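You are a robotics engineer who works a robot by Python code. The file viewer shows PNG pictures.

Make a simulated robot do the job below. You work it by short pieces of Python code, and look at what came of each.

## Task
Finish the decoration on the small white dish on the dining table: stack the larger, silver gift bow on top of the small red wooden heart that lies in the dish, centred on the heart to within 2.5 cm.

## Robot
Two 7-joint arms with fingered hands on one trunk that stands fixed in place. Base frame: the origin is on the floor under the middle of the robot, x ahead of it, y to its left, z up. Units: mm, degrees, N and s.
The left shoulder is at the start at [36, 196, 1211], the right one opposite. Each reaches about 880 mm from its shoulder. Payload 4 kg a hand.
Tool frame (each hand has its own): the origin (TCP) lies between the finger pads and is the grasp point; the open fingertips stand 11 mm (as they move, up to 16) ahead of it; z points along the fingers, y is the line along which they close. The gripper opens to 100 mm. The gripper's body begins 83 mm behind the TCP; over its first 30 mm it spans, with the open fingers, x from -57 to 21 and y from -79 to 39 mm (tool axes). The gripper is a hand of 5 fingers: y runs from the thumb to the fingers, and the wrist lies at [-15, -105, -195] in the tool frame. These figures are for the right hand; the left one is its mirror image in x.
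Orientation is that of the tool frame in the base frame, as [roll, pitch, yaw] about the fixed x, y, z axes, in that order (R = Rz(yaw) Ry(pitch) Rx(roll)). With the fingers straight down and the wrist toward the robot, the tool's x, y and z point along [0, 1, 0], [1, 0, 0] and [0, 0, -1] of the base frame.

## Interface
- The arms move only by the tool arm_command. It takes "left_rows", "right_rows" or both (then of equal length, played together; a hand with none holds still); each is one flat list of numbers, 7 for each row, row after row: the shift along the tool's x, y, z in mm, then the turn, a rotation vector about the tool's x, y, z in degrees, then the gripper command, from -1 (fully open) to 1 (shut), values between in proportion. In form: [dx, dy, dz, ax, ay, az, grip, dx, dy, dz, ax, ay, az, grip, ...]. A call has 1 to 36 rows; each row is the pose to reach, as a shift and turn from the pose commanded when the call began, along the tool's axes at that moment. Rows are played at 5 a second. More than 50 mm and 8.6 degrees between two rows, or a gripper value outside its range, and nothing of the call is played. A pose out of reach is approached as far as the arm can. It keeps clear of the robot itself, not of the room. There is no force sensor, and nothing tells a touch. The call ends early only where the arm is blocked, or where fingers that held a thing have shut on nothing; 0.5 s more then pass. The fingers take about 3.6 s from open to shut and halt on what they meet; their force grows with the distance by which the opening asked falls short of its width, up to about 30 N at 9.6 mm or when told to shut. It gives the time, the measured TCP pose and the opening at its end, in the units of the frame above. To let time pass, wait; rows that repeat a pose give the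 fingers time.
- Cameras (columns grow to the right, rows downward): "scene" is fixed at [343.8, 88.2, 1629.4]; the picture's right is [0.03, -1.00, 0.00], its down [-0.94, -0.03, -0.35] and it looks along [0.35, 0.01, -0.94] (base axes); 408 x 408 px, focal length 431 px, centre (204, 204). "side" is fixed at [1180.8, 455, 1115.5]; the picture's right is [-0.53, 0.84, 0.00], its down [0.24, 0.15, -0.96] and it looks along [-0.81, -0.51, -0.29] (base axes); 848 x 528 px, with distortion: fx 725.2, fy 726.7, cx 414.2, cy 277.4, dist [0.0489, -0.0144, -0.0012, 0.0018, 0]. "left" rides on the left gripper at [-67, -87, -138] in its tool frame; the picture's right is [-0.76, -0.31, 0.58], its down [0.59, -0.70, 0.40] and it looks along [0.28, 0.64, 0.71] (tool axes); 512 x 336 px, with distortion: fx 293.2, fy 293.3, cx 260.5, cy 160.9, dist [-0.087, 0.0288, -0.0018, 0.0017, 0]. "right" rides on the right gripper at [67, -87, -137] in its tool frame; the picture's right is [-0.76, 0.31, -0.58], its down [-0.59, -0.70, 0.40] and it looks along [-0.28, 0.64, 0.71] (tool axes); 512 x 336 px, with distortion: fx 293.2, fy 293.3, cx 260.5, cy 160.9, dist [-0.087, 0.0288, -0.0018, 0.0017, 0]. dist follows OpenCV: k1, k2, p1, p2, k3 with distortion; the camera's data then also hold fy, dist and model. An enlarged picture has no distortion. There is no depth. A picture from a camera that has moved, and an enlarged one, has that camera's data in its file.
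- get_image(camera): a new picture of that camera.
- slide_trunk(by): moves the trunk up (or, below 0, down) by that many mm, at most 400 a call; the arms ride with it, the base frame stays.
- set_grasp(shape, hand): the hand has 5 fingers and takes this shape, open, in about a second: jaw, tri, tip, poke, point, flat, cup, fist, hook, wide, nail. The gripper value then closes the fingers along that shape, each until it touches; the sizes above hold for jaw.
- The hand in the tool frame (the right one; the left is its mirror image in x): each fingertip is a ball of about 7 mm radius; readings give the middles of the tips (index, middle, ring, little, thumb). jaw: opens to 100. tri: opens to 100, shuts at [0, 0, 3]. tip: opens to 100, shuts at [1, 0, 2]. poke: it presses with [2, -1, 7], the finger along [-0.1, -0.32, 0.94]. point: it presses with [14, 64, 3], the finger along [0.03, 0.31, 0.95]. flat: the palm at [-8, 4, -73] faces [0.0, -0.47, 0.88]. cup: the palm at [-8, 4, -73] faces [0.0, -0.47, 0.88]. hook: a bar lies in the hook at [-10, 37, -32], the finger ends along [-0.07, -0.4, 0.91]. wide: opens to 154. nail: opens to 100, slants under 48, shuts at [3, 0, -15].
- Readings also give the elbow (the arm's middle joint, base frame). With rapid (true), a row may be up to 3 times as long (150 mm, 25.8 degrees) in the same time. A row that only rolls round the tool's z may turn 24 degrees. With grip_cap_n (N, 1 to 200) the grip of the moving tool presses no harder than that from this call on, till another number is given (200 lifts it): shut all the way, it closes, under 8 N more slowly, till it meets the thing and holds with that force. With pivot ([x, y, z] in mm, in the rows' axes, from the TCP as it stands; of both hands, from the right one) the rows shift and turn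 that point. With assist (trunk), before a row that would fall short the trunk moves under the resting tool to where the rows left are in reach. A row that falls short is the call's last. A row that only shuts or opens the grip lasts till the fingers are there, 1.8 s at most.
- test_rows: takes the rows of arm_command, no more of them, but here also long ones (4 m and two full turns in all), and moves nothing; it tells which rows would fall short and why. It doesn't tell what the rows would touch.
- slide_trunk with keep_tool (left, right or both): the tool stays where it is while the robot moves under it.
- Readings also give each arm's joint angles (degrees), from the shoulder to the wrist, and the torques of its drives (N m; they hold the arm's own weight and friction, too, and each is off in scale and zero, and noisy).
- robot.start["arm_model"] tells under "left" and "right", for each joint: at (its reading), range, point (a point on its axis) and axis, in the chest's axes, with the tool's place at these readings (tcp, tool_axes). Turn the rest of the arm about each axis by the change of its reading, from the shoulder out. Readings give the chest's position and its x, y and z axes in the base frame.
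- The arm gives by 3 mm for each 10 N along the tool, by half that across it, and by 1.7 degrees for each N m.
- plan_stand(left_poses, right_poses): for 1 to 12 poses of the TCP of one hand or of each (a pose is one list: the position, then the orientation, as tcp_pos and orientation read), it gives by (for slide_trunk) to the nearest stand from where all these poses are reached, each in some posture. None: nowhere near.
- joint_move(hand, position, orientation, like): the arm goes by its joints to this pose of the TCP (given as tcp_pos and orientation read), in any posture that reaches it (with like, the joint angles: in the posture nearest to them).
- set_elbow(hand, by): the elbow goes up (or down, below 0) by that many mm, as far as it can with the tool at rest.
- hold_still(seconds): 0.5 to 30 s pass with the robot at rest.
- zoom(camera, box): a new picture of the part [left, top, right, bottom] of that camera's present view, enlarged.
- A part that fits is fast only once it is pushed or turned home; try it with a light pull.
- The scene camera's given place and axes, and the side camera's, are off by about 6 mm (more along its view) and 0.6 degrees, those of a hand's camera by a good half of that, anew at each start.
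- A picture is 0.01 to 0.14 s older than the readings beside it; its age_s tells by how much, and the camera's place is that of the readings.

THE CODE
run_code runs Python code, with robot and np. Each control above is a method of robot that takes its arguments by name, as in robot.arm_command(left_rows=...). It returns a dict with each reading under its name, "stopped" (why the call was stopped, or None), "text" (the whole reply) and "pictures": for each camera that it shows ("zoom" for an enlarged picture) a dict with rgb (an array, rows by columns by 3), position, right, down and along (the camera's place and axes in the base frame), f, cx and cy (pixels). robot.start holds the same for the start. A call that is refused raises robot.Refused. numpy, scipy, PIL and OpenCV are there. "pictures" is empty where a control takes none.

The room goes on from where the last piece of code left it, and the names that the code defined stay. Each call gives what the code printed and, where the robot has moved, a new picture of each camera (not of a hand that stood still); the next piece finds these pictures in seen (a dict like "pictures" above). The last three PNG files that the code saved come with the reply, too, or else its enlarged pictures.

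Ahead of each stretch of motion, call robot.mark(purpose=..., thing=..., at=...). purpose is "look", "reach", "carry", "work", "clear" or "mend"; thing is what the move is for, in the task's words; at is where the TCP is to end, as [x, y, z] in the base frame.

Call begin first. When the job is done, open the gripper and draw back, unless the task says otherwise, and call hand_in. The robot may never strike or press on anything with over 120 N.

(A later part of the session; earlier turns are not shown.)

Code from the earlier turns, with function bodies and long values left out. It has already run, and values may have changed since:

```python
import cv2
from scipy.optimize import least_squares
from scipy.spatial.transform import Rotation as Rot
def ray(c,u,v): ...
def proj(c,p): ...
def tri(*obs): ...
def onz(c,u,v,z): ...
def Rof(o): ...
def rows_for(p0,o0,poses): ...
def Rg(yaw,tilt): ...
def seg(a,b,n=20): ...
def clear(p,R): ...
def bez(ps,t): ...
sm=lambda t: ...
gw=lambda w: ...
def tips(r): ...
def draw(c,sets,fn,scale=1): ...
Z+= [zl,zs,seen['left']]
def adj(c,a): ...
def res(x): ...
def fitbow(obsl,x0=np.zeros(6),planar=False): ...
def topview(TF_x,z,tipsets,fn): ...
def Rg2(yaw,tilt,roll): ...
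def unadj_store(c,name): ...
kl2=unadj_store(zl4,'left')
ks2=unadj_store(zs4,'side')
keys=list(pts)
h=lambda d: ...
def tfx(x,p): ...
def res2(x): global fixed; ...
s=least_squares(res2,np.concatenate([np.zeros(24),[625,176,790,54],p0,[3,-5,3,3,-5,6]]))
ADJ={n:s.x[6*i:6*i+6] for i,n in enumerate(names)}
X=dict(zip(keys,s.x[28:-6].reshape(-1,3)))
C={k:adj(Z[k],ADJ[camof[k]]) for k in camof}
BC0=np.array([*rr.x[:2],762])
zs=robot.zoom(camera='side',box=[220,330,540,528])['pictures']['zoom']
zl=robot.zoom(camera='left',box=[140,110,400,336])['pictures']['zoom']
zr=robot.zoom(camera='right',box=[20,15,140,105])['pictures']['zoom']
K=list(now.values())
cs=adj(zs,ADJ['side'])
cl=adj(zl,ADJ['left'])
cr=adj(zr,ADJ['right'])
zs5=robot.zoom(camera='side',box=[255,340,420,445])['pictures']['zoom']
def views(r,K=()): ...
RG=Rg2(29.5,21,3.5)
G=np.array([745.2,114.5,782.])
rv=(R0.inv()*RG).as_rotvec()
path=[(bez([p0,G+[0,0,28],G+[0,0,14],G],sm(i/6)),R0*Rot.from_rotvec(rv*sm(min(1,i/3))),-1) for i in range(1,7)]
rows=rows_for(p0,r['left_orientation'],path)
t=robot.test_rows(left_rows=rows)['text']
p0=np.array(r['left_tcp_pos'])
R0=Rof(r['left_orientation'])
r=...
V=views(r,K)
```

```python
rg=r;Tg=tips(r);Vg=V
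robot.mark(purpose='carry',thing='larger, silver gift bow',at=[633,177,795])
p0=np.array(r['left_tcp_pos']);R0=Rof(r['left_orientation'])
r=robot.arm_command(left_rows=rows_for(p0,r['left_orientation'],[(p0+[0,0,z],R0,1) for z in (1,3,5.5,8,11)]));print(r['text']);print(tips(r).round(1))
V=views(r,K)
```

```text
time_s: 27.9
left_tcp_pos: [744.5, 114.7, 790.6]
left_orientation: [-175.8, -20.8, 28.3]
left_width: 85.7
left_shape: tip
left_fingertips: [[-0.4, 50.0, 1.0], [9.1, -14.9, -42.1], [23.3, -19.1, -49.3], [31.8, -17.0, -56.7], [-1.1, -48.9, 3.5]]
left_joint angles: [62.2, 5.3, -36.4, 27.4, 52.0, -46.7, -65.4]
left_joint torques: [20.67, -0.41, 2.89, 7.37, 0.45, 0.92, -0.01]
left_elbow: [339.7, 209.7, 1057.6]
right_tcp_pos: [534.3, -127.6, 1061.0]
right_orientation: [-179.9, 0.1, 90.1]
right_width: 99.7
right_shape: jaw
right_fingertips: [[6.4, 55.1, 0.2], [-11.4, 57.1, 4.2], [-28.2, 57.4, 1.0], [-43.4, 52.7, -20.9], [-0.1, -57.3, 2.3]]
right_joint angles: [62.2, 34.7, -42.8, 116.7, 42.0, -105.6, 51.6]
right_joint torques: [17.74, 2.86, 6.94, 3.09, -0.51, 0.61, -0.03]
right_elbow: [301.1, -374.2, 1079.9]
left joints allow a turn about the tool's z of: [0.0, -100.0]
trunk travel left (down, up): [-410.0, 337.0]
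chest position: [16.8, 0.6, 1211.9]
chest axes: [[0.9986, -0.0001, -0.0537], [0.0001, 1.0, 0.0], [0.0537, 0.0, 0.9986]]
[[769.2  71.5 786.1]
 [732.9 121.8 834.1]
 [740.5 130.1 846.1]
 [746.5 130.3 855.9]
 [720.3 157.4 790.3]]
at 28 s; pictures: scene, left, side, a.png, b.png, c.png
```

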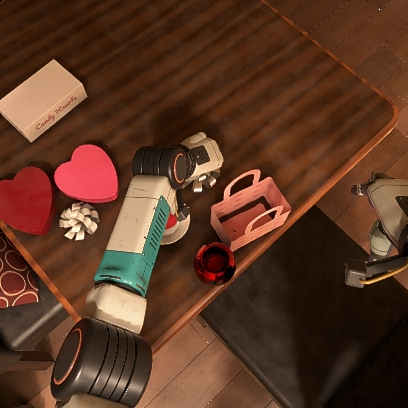

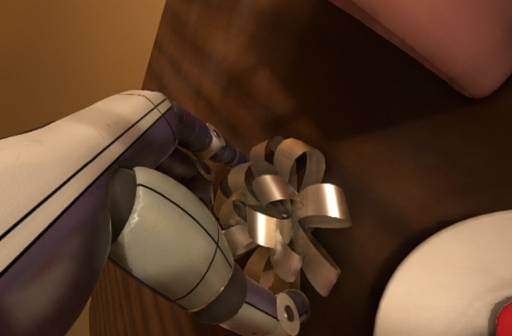

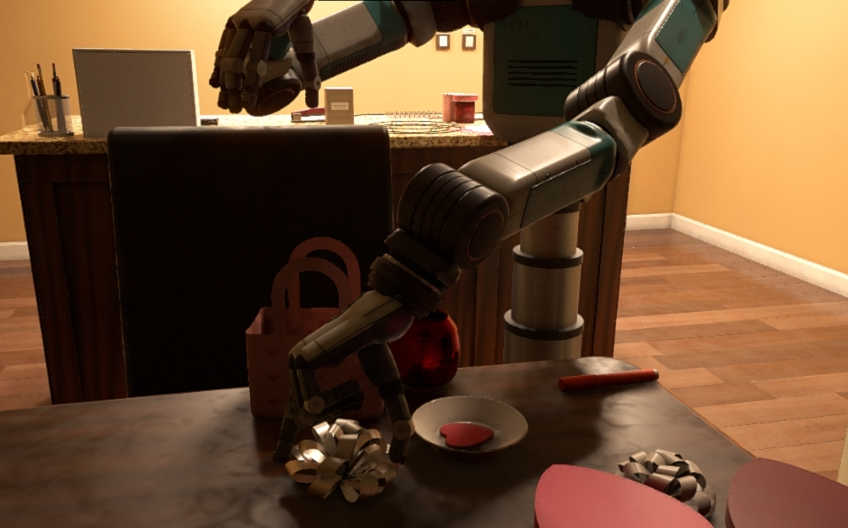

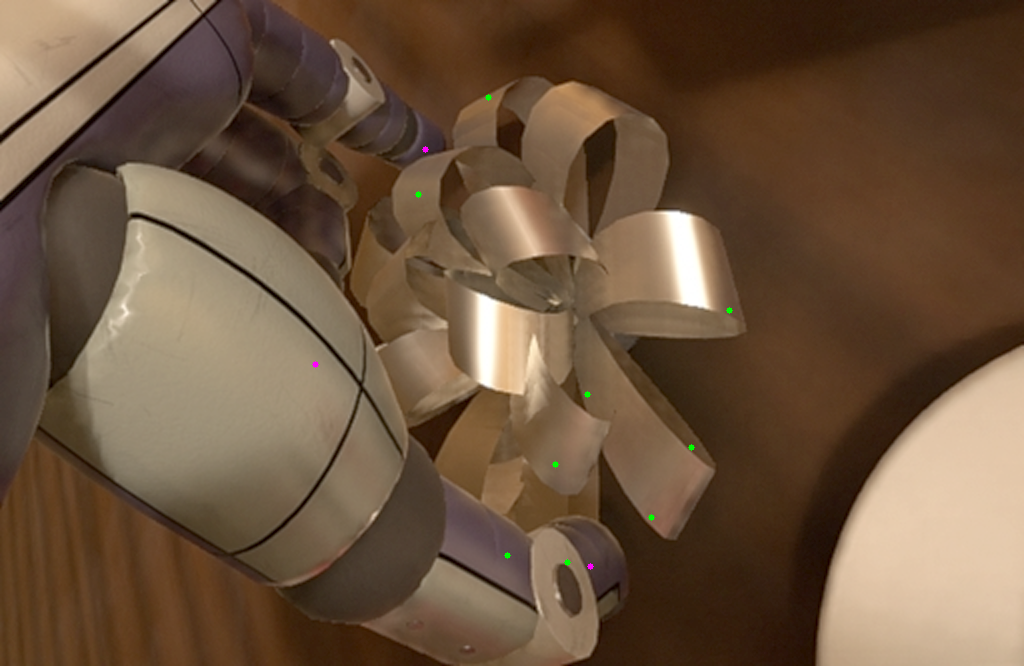

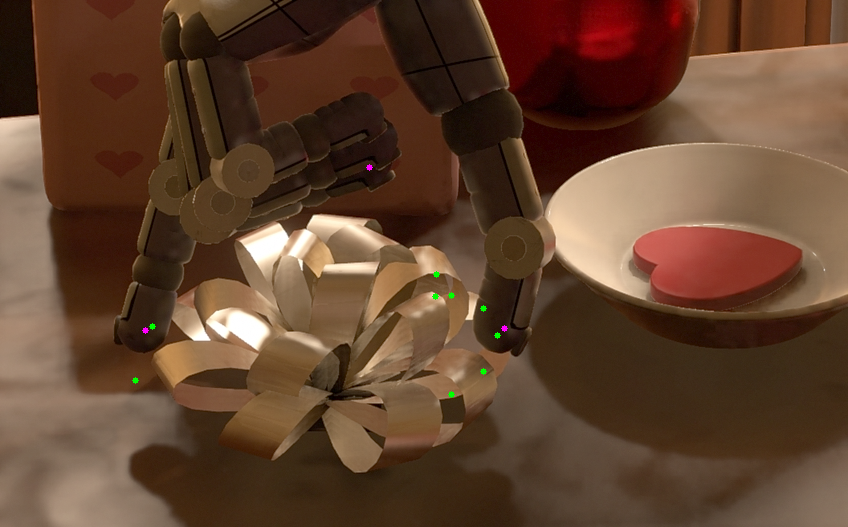

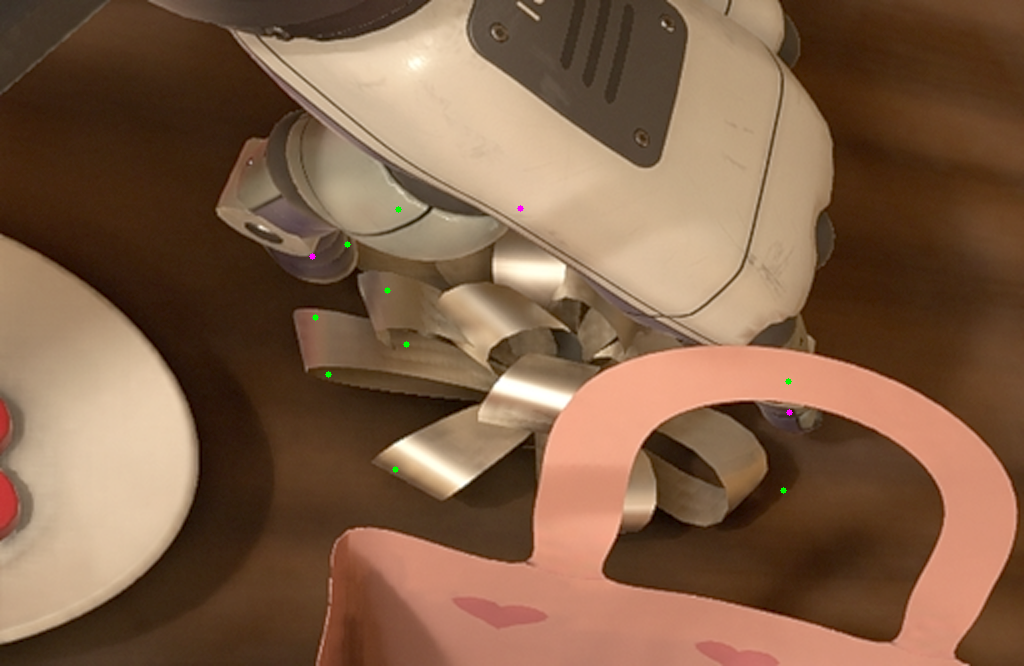

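```python
robot.mark(purpose='mend',thing='larger, silver gift bow',at=[742,114,775])
p0=np.array(r['left_tcp_pos']);R0=Rof(r['left_orientation'])
RG=Rg2(29.5,20,1);rv=(R0.inv()*RG).as_rotvec()
path=[(p0,R0,-1)]+[(p0+np.array([-2,0,34])*sm(i/4),R0*Rot.from_rotvec(rv*sm(i/4)),-1) for i in range(1,5)]
r=robot.arm_command(left_rows=rows_for(p0,r['left_orientation'],path));print(r['stopped'],r['left_tcp_pos'])
r=robot.set_grasp(shape='tri',hand='left');print(r['text']);print(tips(r).round(1))
V=views(r,K)
```

```text
None [742.0, 112.1, 825.1]
time_s: 31.0
left_tcp_pos: [742.2, 112.1, 825.0]
left_orientation: [-179.3, -19.9, 29.2]
left_width: 98.4
left_shape: tri
left_fingertips: [[-7.5, 55.9, -0.6], [9.0, 52.1, 3.6], [23.6, -16.2, -40.9], [33.2, -16.9, -49.4], [-0.4, -57.4, 2.9]]
left_joint angles: [59.8, 9.5, -35.2, 39.6, 52.2, -52.0, -60.3]
left_joint torques: [20.41, -0.07, 4.01, 7.86, 0.43, 0.89, 0.06]
left_elbow: [336.0, 232.9, 1045.3]
right_tcp_pos: [534.3, -127.7, 1061.0]
right_orientation: [-179.9, 0.1, 90.1]
right_width: 99.7
right_shape: jaw
right_fingertips: [[6.4, 55.1, 0.2], [-11.4, 57.1, 4.2], [-28.2, 57.4, 1.0], [-43.4, 52.7, -20.9], [-0.1, -57.3, 2.3]]
right_joint angles: [62.2, 34.7, -42.9, 116.7, 41.9, -105.6, 51.6]
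right_joint torques: [17.68, 2.41, 7.4, 1.98, -0.63, 0.66, -0.02]
right_elbow: [301.1, -374.2, 1079.9]
trunk travel left (down, up): [-410.0, 337.0]
chest position: [16.8, 0.6, 1211.9]
chest axes: [[0.9986, -0.0001, -0.0537], [0.0001, 1.0, 0.0], [0.0537, 0.0, 0.9986]]
[[763.3  59.9 822.4]
 [776.2  71.5 824.1]
 [741.7 129.8 871.7]
 [746.8 133.3 882.9]
 [714.5 162.4 822.8]]
at 31 s; pictures: scene, left, side, a.png, b.png, c.png
```

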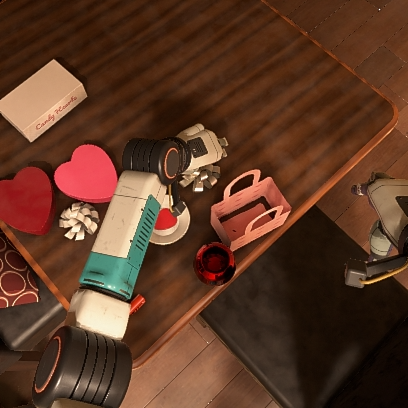

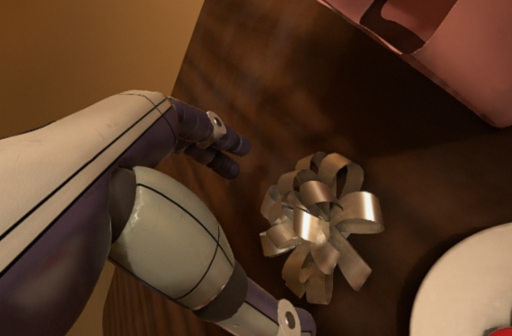

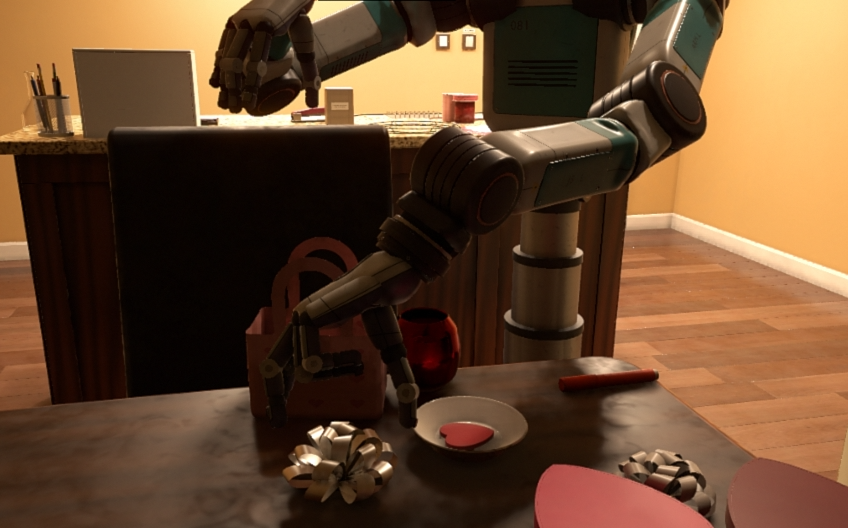

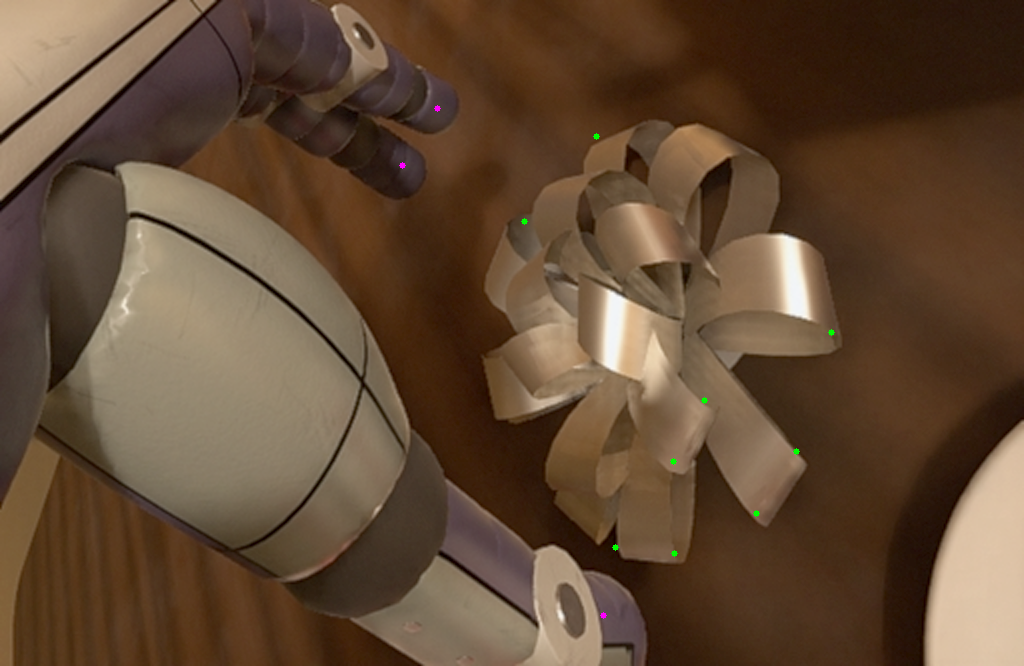

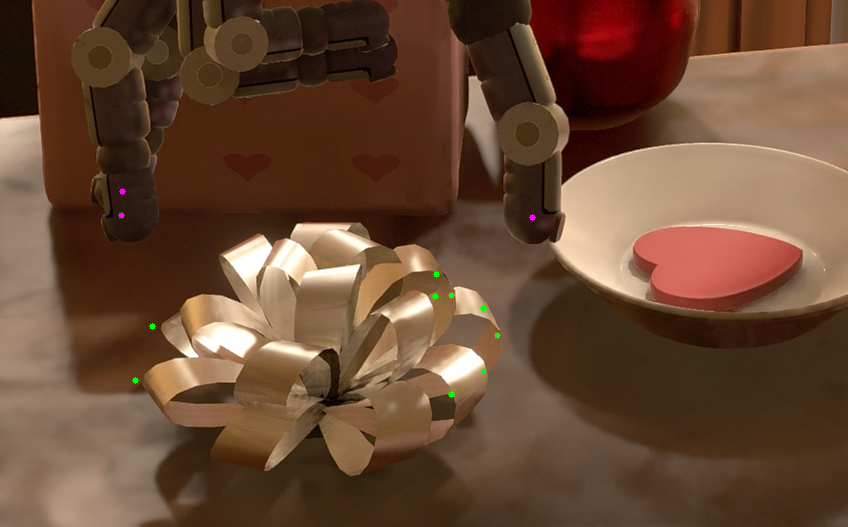

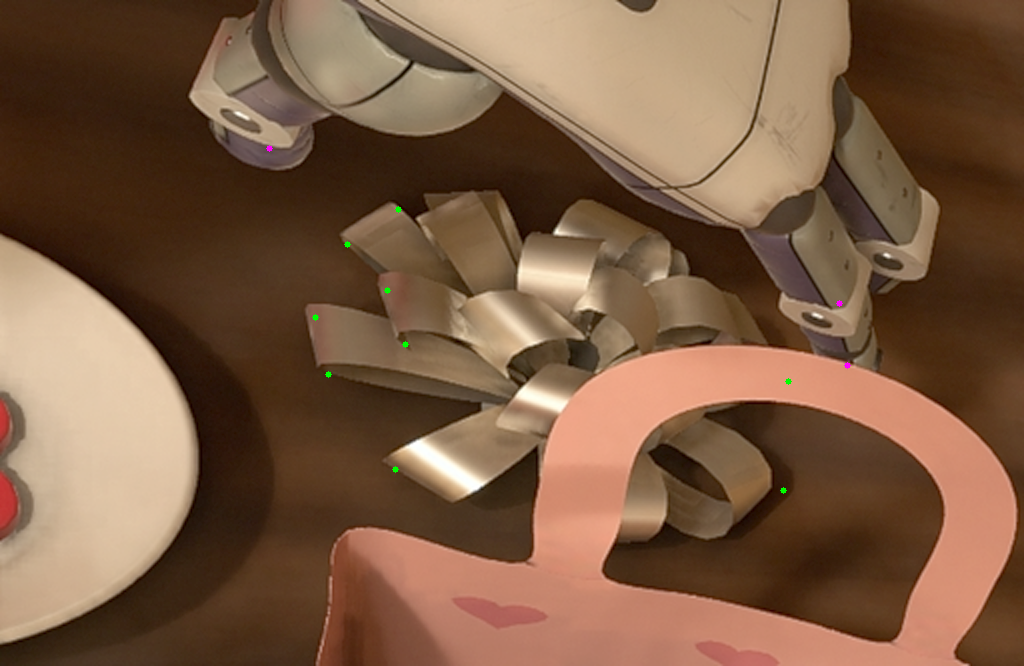

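```python
ob=[(V[0],k,v) for k,v in h(dict(l6a=(806,467),l6b=(765,527),l7a=(680,563),l7b=(620,558),m1a=(714,415),m1b=(683,474),l5a=(841,350))).items()]+[(V[2],k,v) for k,v in h(dict(l7b=(392,202),l7a=(340,235),l6b=(305,307),l6a=(318,365),l5a=(383,461))).items()]
xn,fn,TFn=fitbow(ob,planar=True);print(xn.round(1),np.abs(fn).max())
now={k:TFn(X[k]).round(1) for k in keys[6:]};K=list(now.values());BC=TFn(BC0)
g1=(now['l6b']+now['l7a'])/2;g2=(now['l2a']+now['l3a'])/2;d=g2-g1;print(BC,g1,g2,np.degrees(np.arctan2(d[1],d[0]))+90)
RG=Rg2(29,20,1);xh=np.array([np.cos(np.radians(29)),np.sin(np.radians(29)),0])
G=BC+1.5*xh+[-0.2,0.4,0];G[2]=774;print(G)
p0=np.array(r['left_tcp_pos']);R0=Rof(r['left_orientation']);rv=(R0.inv()*RG).as_rotvec()
path=[(bez([p0,G+[0,0,34],G+[0,0,17],G],sm(i/8)),R0*Rot.from_rotvec(rv*sm(min(1,i/3))),-1) for i in range(1,9)]
rows=rows_for(p0,r['left_orientation'],path)
t=robot.test_rows(left_rows=rows)['text'];print(t,clear(G,RG))
if t.startswith('every'):
    robot.mark(purpose='mend',thing='larger, silver gift bow',at=G.tolist())
    r=robot.arm_command(left_rows=rows);print(r['text']);print(tips(r).round(1))
    V=views(r,K)
```

```text
[ 1.  -0.4 -0.  -0.  -0.   3. ] 2.6071032953507256
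[741.82438107 111.88598643 761.99941812] [722.35 157.05 783.1 ] [766.5  71.7 778.3] 27.351701998578676
[742.93631063 113.01320086 774.        ]
every row is in reach
left fingertips at the last pose, as now bent (base frame): [[764.0, 62.0, 770.0], [777.0, 74.0, 772.0], [744.0, 132.0, 821.0], [749.0, 134.0, 831.0], [717.0, 166.0, 772.0]] {'cam': 67, 'wrist': 130, 'knuck': 55, 'then': 77, 'idx': 124, 'idx2': 86, 'back': 38, 'lit': 145}
time_s: 33.0
left_tcp_pos: [742.7, 114.3, 772.8]
left_orientation: [-179.1, -20.0, 28.5]
left_width: 100.0
left_shape: tri
left_fingertips: [[-7.5, 55.9, -0.6], [8.8, 56.6, 3.9], [23.6, -16.2, -40.9], [33.2, -16.9, -49.4], [-0.4, -57.4, 2.9]]
left_joint angles: [62.6, 3.7, -32.5, 20.7, 57.0, -43.6, -74.5]
left_joint torques: [20.24, -0.17, 1.56, 7.77, 0.39, 0.75, 0.04]
left_elbow: [345.8, 200.9, 1058.2]
right_tcp_pos: [534.4, -127.9, 1060.9]
right_orientation: [-179.9, 0.1, 90.1]
right_width: 99.7
right_shape: jaw
right_fingertips: [[6.4, 55.1, 0.2], [-11.4, 57.1, 4.2], [-28.2, 57.4, 1.0], [-43.4, 52.7, -20.9], [-0.1, -57.3, 2.3]]
right_joint angles: [62.2, 34.7, -42.9, 116.7, 41.9, -105.6, 51.6]
right_joint torques: [17.33, 2.12, 6.85, 2.83, -0.65, 0.65, 0.01]
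right_elbow: [301.1, -374.2, 1079.9]
left joints allow a turn about the tool's z of: [0.0, -100.0]
trunk travel left (down, up): [-410.0, 337.0]
chest position: [16.9, 0.3, 1211.9]
chest axes: [[0.9986, 0.0, -0.0537], [0.0001, 1.0, 0.0003], [0.0537, -0.0003, 0.9986]]
[[763.3  61.9 770. ]
 [778.4  69.3 771.3]
 [742.4 131.8 819.5]
 [747.5 135.3 830.8]
 [715.6 164.9 770.8]]
at 33 s; pictures: scene, left, side, a.png, b.png, c.png
```

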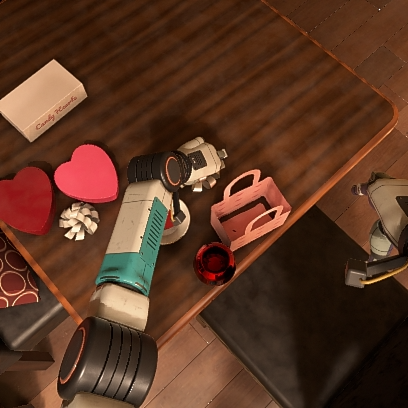

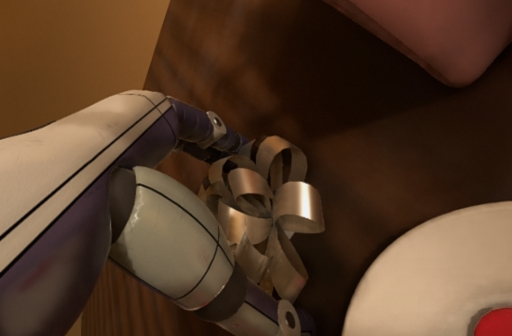

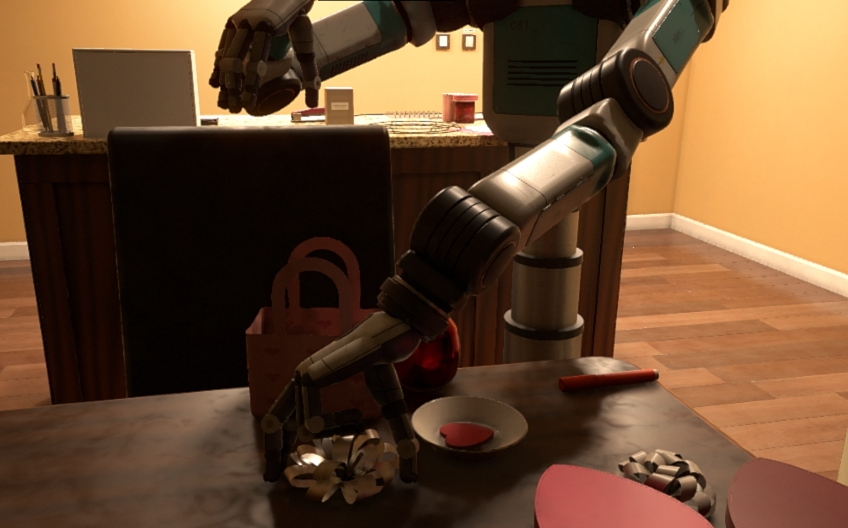

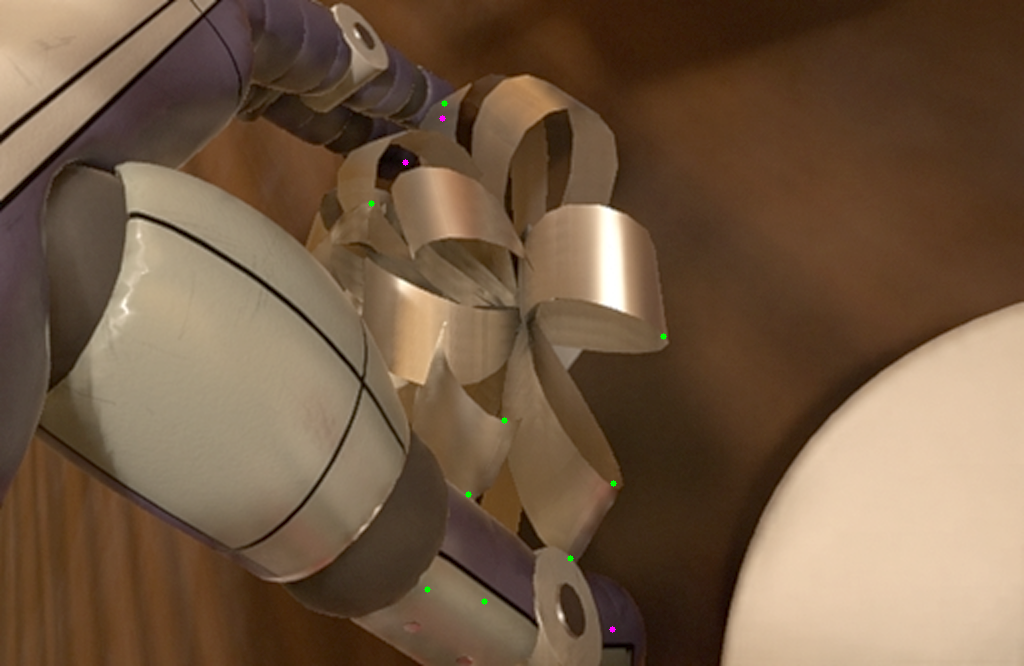

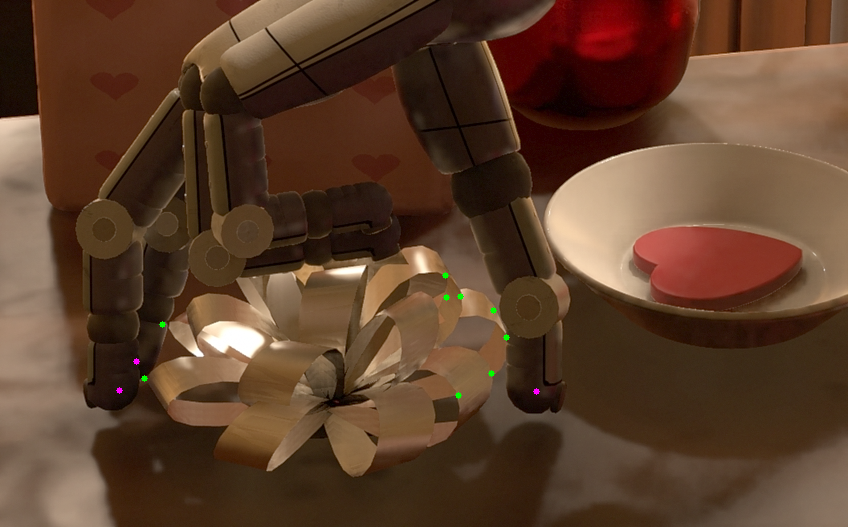

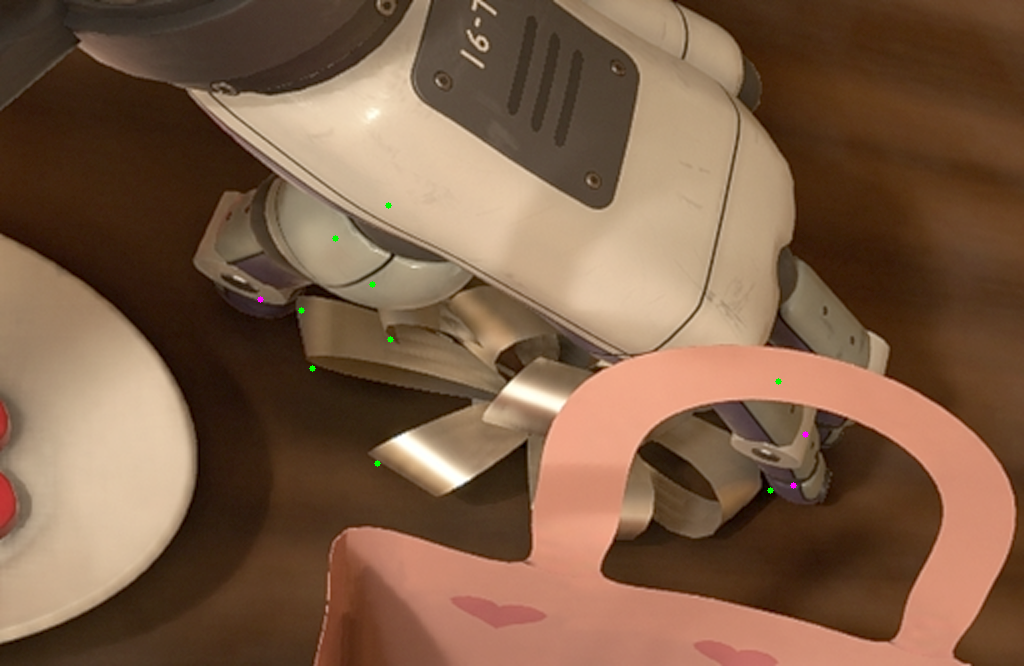

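```python
p0=np.array(r['left_tcp_pos']);R0=Rof(r['left_orientation'])
r=robot.arm_command(left_rows=[0,0,0,0,0,0,1],grip_cap_n=2.5);print(r['time_s'],r['left_width'],r['left_fingertips'],r['stopped']);rg=r
Vg=views(r,K)
if r['left_width']>88:
    robot.mark(purpose='carry',thing='larger, silver gift bow',at=[632,176,792])
    r=robot.arm_command(left_rows=rows_for(p0,r['left_orientation'],[(p0+[0,0,z],R0,1) for z in (2,6,11,15)]));print(r['text']);print(tips(r).round(1))
    V=views(r,np.array(K)+np.array(r['left_tcp_pos'])-p0)
```

```text
34.3 95.8 [[-8.7, 54.1, 0.2], [8.5, 50.9, 4.7], [23.3, -17.9, -44.9], [32.3, -15.8, -52.6], [0.1, -56.5, 3.0]] None
time_s: 35.4
left_tcp_pos: [741.1, 113.1, 789.2]
left_orientation: [-179.2, -19.9, 28.6]
left_width: 95.9
left_shape: tri
left_fingertips: [[-8.7, 54.1, 0.2], [8.5, 50.9, 4.7], [23.5, -18.1, -46.5], [32.0, -16.2, -54.0], [0.1, -56.5, 3.0]]
left_joint angles: [60.6, 6.2, -33.5, 28.9, 54.9, -46.8, -68.9]
left_joint torques: [19.91, 0.08, 2.86, 7.15, 0.46, 0.8, 0.01]
left_elbow: [339.8, 219.1, 1046.7]
right_tcp_pos: [534.3, -127.8, 1061.0]
right_orientation: [-179.9, 0.1, 90.1]
right_width: 99.7
right_shape: jaw
right_fingertips: [[6.4, 55.1, 0.2], [-11.4, 57.1, 4.2], [-28.2, 57.4, 1.0], [-43.4, 52.7, -20.9], [-0.1, -57.3, 2.3]]
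right_joint angles: [62.2, 34.7, -42.8, 116.7, 42.0, -105.6, 51.6]
right_joint torques: [17.15, 2.79, 7.06, 3.01, -0.63, 0.66, -0.03]
right_elbow: [301.1, -374.2, 1079.9]
left joints allow a turn about the tool's z of: [0.0, -110.0]
trunk travel left (down, up): [-410.0, 337.0]
chest position: [16.7, 0.4, 1211.9]
chest axes: [[0.9986, -0.0001, -0.0536], [0.0001, 1.0, 0.0001], [0.0536, -0.0001, 0.9986]]
[[760.1  61.8 785.3]
 [774.1  73.2 787. ]
 [738.2 131.4 841.2]
 [743.9 132.2 851.1]
 [714.8 163.1 787.2]]
at 35 s; pictures: scene, left, side, a.png, b.png, c.png
```

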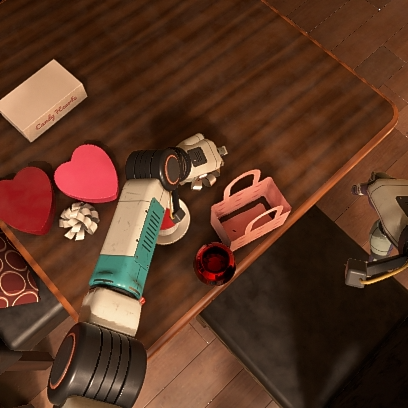

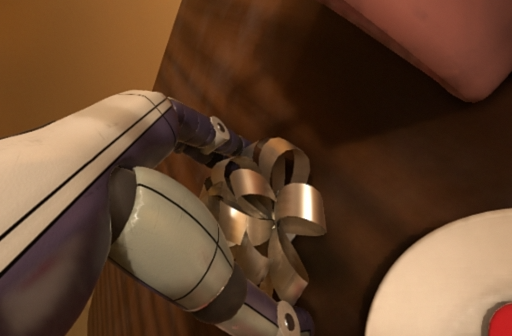

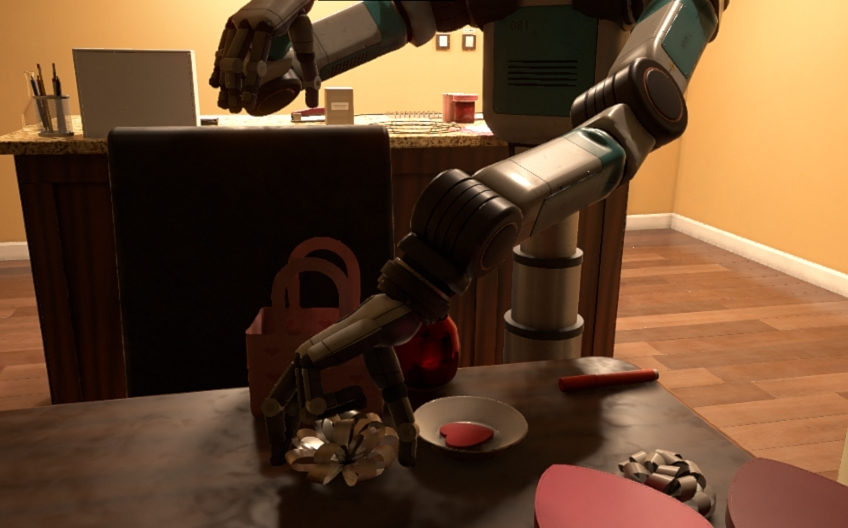

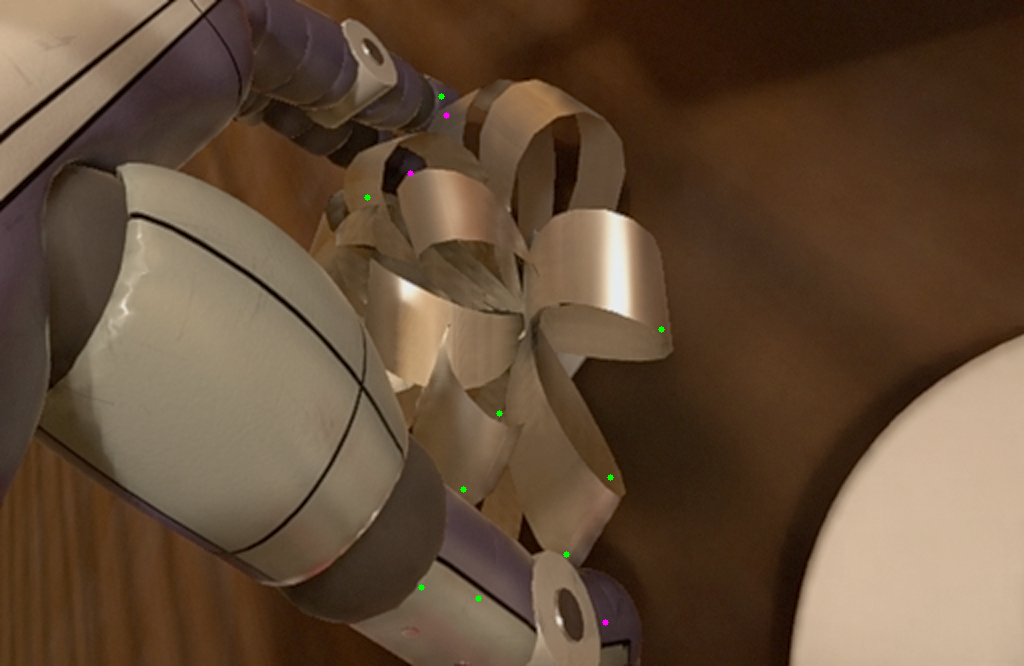

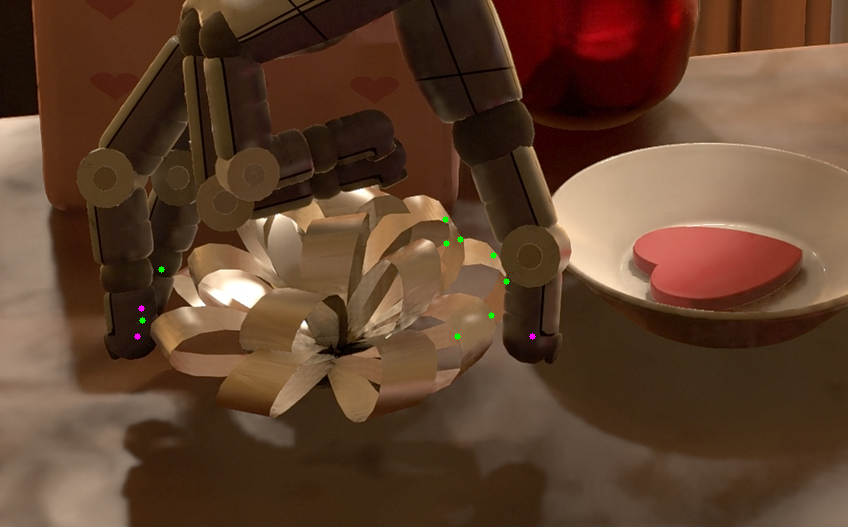

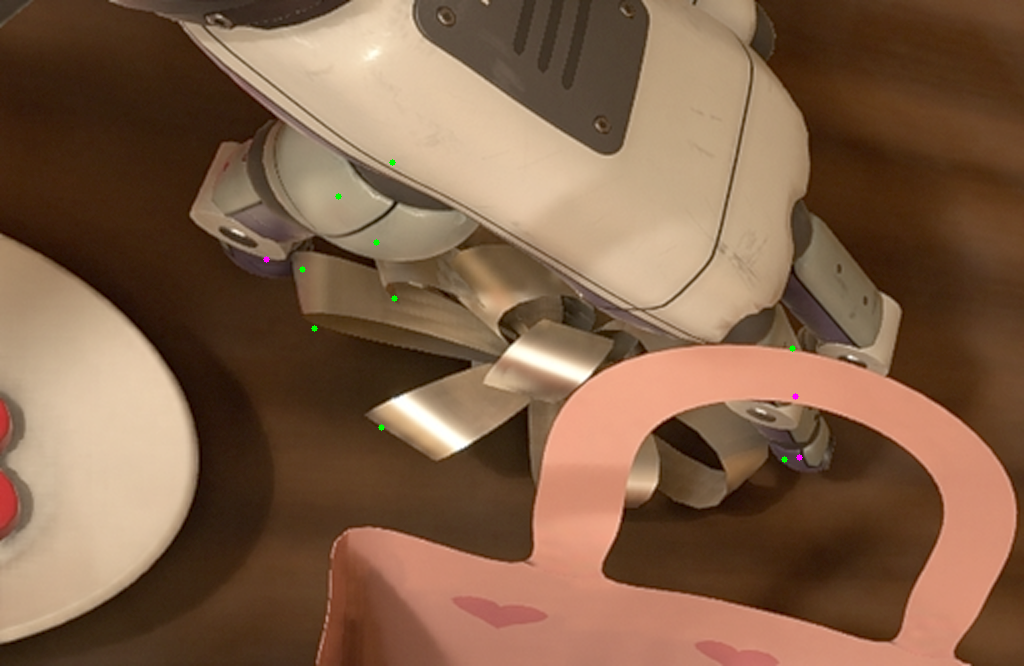

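```python
def track(a,b,uv):
    ga,gb=[cv2.cvtColor(np.ascontiguousarray(c['rgb']),cv2.COLOR_RGB2GRAY) for c in (a,b)]
    p=np.array(uv,np.float32).reshape(-1,1,2)
    q,st,e=cv2.calcOpticalFlowPyrLK(ga,gb,p,None,winSize=(21,21),maxLevel=2);return (q-p).reshape(-1,2).round(1)
feat=np.array([(672,352),(625,493),(522,425),(535,82),(624,165),(540,305)])/2
print('slip px',track(Vg[0],V[0],feat).tolist())
p0=np.array(r['left_tcp_pos']);R0=Rof(r['left_orientation'])
ob=[(V[0],k,v) for k,v in h(dict(l6a=(625,493),l6b=(582,566),m1a=(520,426),l5a=(672,351))).items()]+[(V[2],k,v) for k,v in h(dict(l6b=(292,254),l6a=(303,313),l5a=(365,416))).items()]+[(V[1],'l2a',np.array([152,319])),(V[1],'l3a',np.array([171,275]))]
xn,fn,TFn=fitbow(ob,x0=np.array([0,0,15,0,0,3.]));print(xn.round(1),np.abs(fn).max())
base=TFn(BC0+[0,0,1]);off=R0.inv().apply(base-p0);print(base,base-p0)
Kt=R0.inv().apply(np.array([TFn(X[k]) for k in keys[6:]])-p0)
hs=[]
for k in (1,2,3):
    im=Z[k]['rgb'].astype(float);m=((im[...,0]>110)&(im[...,0]>2.3*im[...,1])).astype(np.uint8)
    n,l,st,ce=cv2.connectedComponentsWithStats(m)
    u,v=proj(C[k],[630,173,773])[0];i=l[int(v),int(u)];hs.append(onz(C[k],*ce[i],774.4))
HEART=np.mean(hs,0);print(HEART)
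RP=Rg2(31,20,0)
PL=np.array([629.3,175.6,0])-RP.apply(off);PL[2]=797.5;print(PL,clear(PL,RP))
Vh=V
if np.linalg.norm((base-p0)[:2])<6:
    HV=PL+[0,0,12];rv=(R0.inv()*RP).as_rotvec();N=14
    path=[(bez([p0,p0+[0,0,45],p0+[0,0,50],HV+[0,0,25],HV+[0,0,20],HV],.5*sm(i/N)+.5*i/N),R0*Rot.from_rotvec(rv*sm(i/N)),1) for i in range(1,N+1)]
    print([p[0].round().tolist() for p in path])
    robot.mark(purpose='carry',thing='larger, silver gift bow',at=PL.tolist())
    r=robot.arm_command(left_rows=rows_for(p0,r['left_orientation'],path));print(r['text']);print(tips(r).round(1))
    V=views(r,np.array(r['left_tcp_pos'])+Rof(r['left_orientation']).apply(Kt));print('slip px',track(Vh[0],V[0],feat).tolist())
```

```text
slip px [[0.699999988079071, 1.399999976158142], [1.7999999523162842, 2.200000047683716], [0.30000001192092896, -0.10000000149011612], [2.0, 1.600000023841858], [1.2999999523162842, 0.800000011920929], [0.6000000238418579, 0.800000011920929]]
[-0.5  1.2 15.7  1.3 -2.6  2.2] 6.0492560780839995
[740.31981882 113.43897654 778.78045846] [ -0.78018118   0.33897654 -10.41954154]
[630.6        174.36666667 774.4       ]
[630.00642328 175.3983203  797.5       ] {'cam': 116, 'wrist': 198, 'knuck': 65, 'then': 122, 'idx': 72, 'idx2': 34, 'back': 104, 'lit': 90}
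[[741.0, 113.0, 798.0], [740.0, 114.0, 808.0], [737.0, 115.0, 817.0], [731.0, 119.0, 824.0], [719.0, 125.0, 829.0], [704.0, 134.0, 832.0], [686.0, 144.0, 833.0], [667.0, 154.0, 832.0], [652.0, 163.0, 830.0], [641.0, 169.0, 827.0], [634.0, 173.0, 823.0], [631.0, 175.0, 818.0], [630.0, 175.0, 814.0], [630.0, 175.0, 810.0]]
time_s: 38.5
left_tcp_pos: [631.9, 177.9, 808.7]
left_orientation: [-179.8, -20.1, 30.9]
left_width: 95.9
left_shape: tri
left_fingertips: [[-8.7, 54.1, 0.2], [8.5, 50.9, 4.7], [23.5, -18.1, -46.5], [32.0, -16.2, -54.0], [0.1, -56.5, 3.0]]
left_joint angles: [38.2, 28.9, -33.1, 80.7, 49.3, -58.0, -44.3]
left_joint torques: [14.55, 3.06, 6.82, 6.84, 0.21, 1.11, 0.01]
left_elbow: [234.6, 345.4, 976.6]
right_tcp_pos: [534.3, -127.6, 1061.0]
right_orientation: [-179.9, 0.1, 90.1]
right_width: 99.7
right_shape: jaw
right_fingertips: [[6.4, 55.1, 0.2], [-11.4, 57.1, 4.2], [-28.2, 57.4, 1.0], [-43.4, 52.7, -20.9], [-0.1, -57.3, 2.3]]
right_joint angles: [62.3, 34.7, -42.8, 116.7, 41.9, -105.7, 51.6]
right_joint torques: [16.61, 2.13, 7.14, 2.72, -0.51, 0.65, 0.06]
right_elbow: [301.1, -374.2, 1079.9]
left joints allow a turn about the tool's z of: [100.0, -200.0]
trunk travel left (down, up): [-410.0, 337.0]
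chest position: [16.8, 0.6, 1211.9]
chest axes: [[0.9986, -0.0001, -0.0537], [0.0, 1.0, 0.0], [0.0537, 0.0, 0.9986]]
[[652.8 127.4 805.3]
 [666.3 139.2 807. ]
 [627.9 196.4 860.5]
 [633.5 197.5 870.5]
 [603.8 226.9 806.1]]
slip px [[32.5, 113.0], [98.19999694824219, -94.69999694824219], [-1.899999976158142, 15.5], [57.79999923706055, -3.0], [80.0999984741211, 12.600000381469727], [-0.30000001192092896, 1.399999976158142]]
at 39 s; pictures: scene, left, side, a.png, b.png, c.png
```

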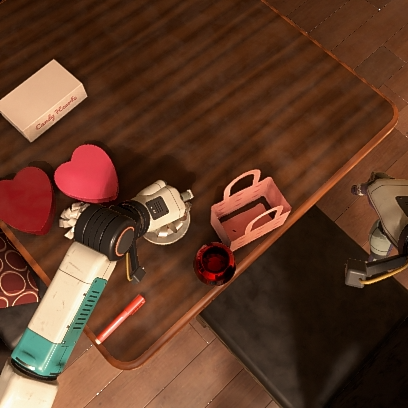

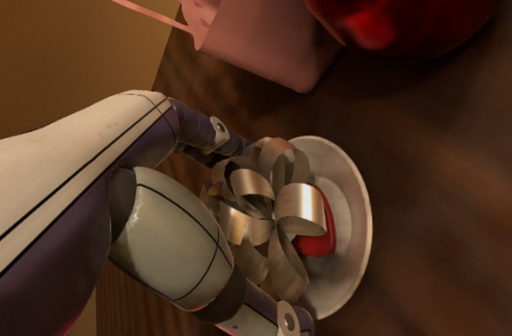

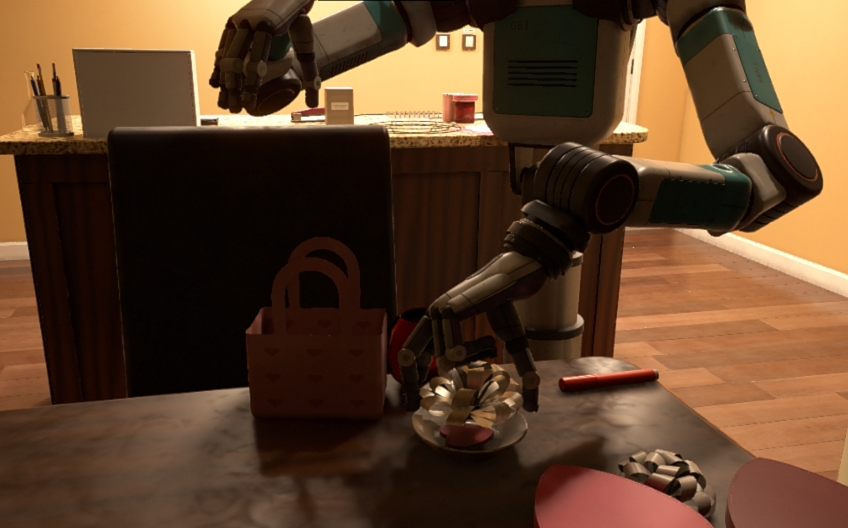

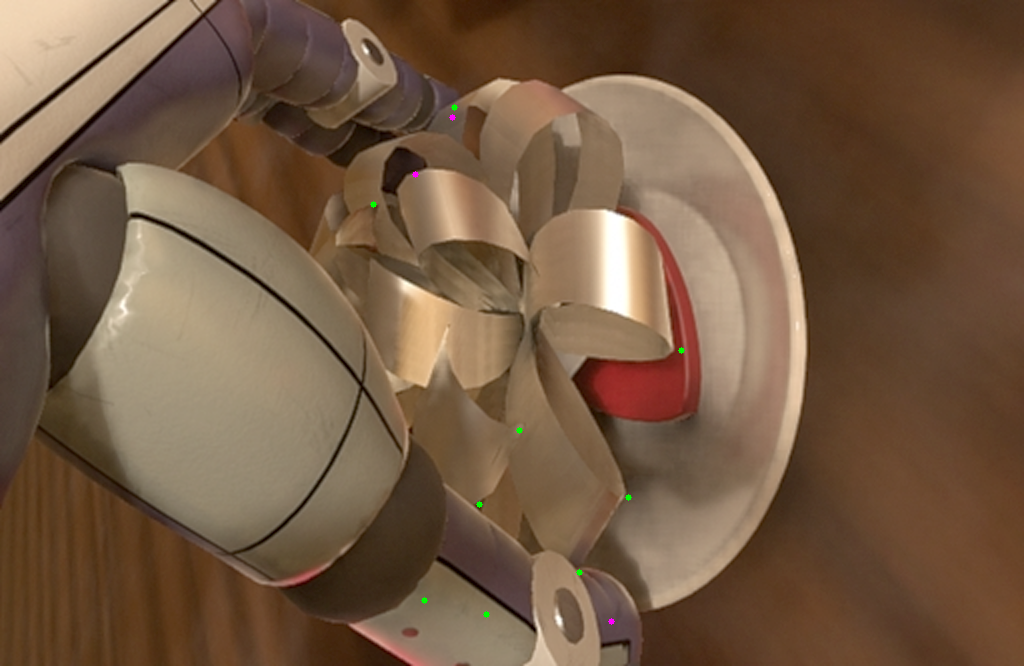

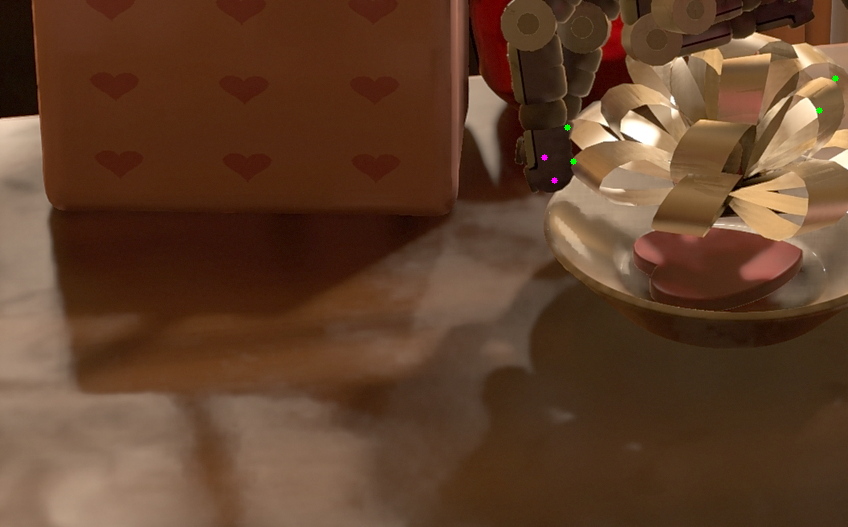

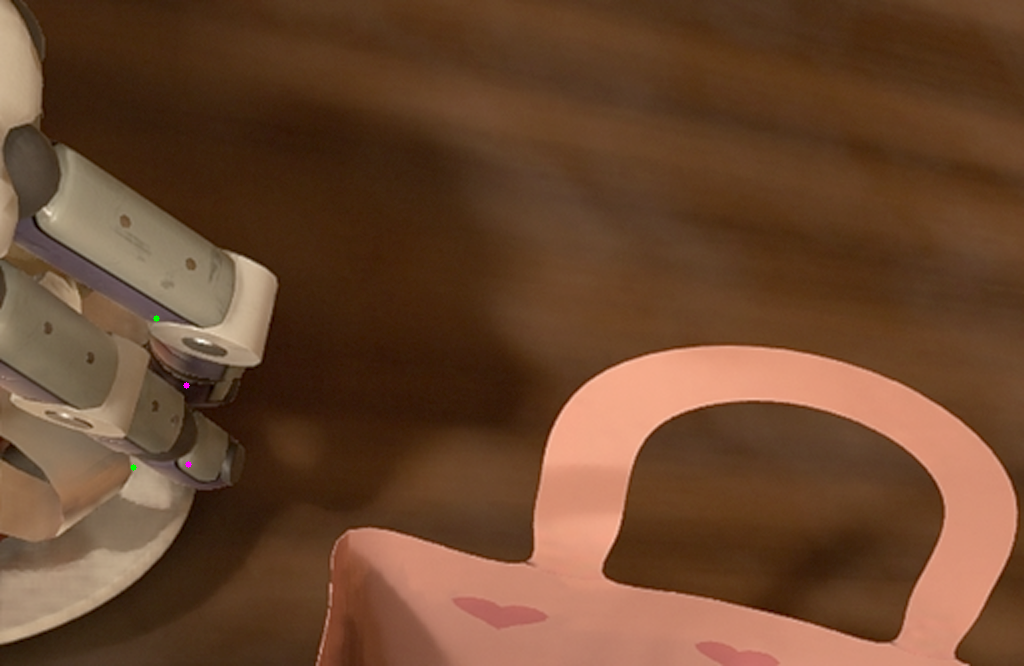

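```python
zs=adj(robot.zoom(camera='side',box=[385,350,555,462])['pictures']['zoom'],ADJ['side'])
a=np.linspace(0,2*np.pi,48);D=s.x[24:28];rimc=np.stack([D[0]+D[3]*np.cos(a),D[1]+D[3]*np.sin(a),D[2]+0*a],1)
T=tips(r)[[0,1,4]];bs=np.array(r['left_tcp_pos'])+Rof(r['left_orientation']).apply(off);print(bs,np.linalg.norm(T[:,:2]-D[:2],axis=1))
draw(zs,[(rimc,(0,150,255)),(T,(255,0,255)),([bs,HEART],(0,255,0))],'a.png')
draw(V[0],[(rimc,(0,150,255)),(T,(255,0,255)),([X['tip']],(0,255,0))],'b.png',2)
pp=np.array([(620,74),(720,118),(775,200),(806,330),(775,490),(710,585),(650,610)])/2
for z in (783,785,787,789):
    q=np.array([onz(V[0],u,v,z)[:2] for u,v in pp]);f=least_squares(lambda a:np.linalg.norm(q-a[:2],axis=1)-a[2],[628,176,54]);print(z,f.x.round(1),f.fun.round(1))
```

```text
[631.19172107 178.14075333 798.27259321] [54.92462245 53.29416494 56.0596018 ]
783 [635.3 176.7  57.4] [ 0.1 -0.1 -0.3  0.3 -0.2  0.4 -0.3]
785 [633.2 176.9  56.5] [ 0.1 -0.1 -0.2  0.2 -0.2  0.5 -0.3]
787 [631.  177.2  55.6] [ 0.1 -0.1 -0.2  0.2 -0.2  0.4 -0.3]
789 [628.8 177.4  54.7] [ 0.1 -0.1 -0.2  0.2 -0.1  0.4 -0.3]
at 39 s; pictures: a.png, b.png
```

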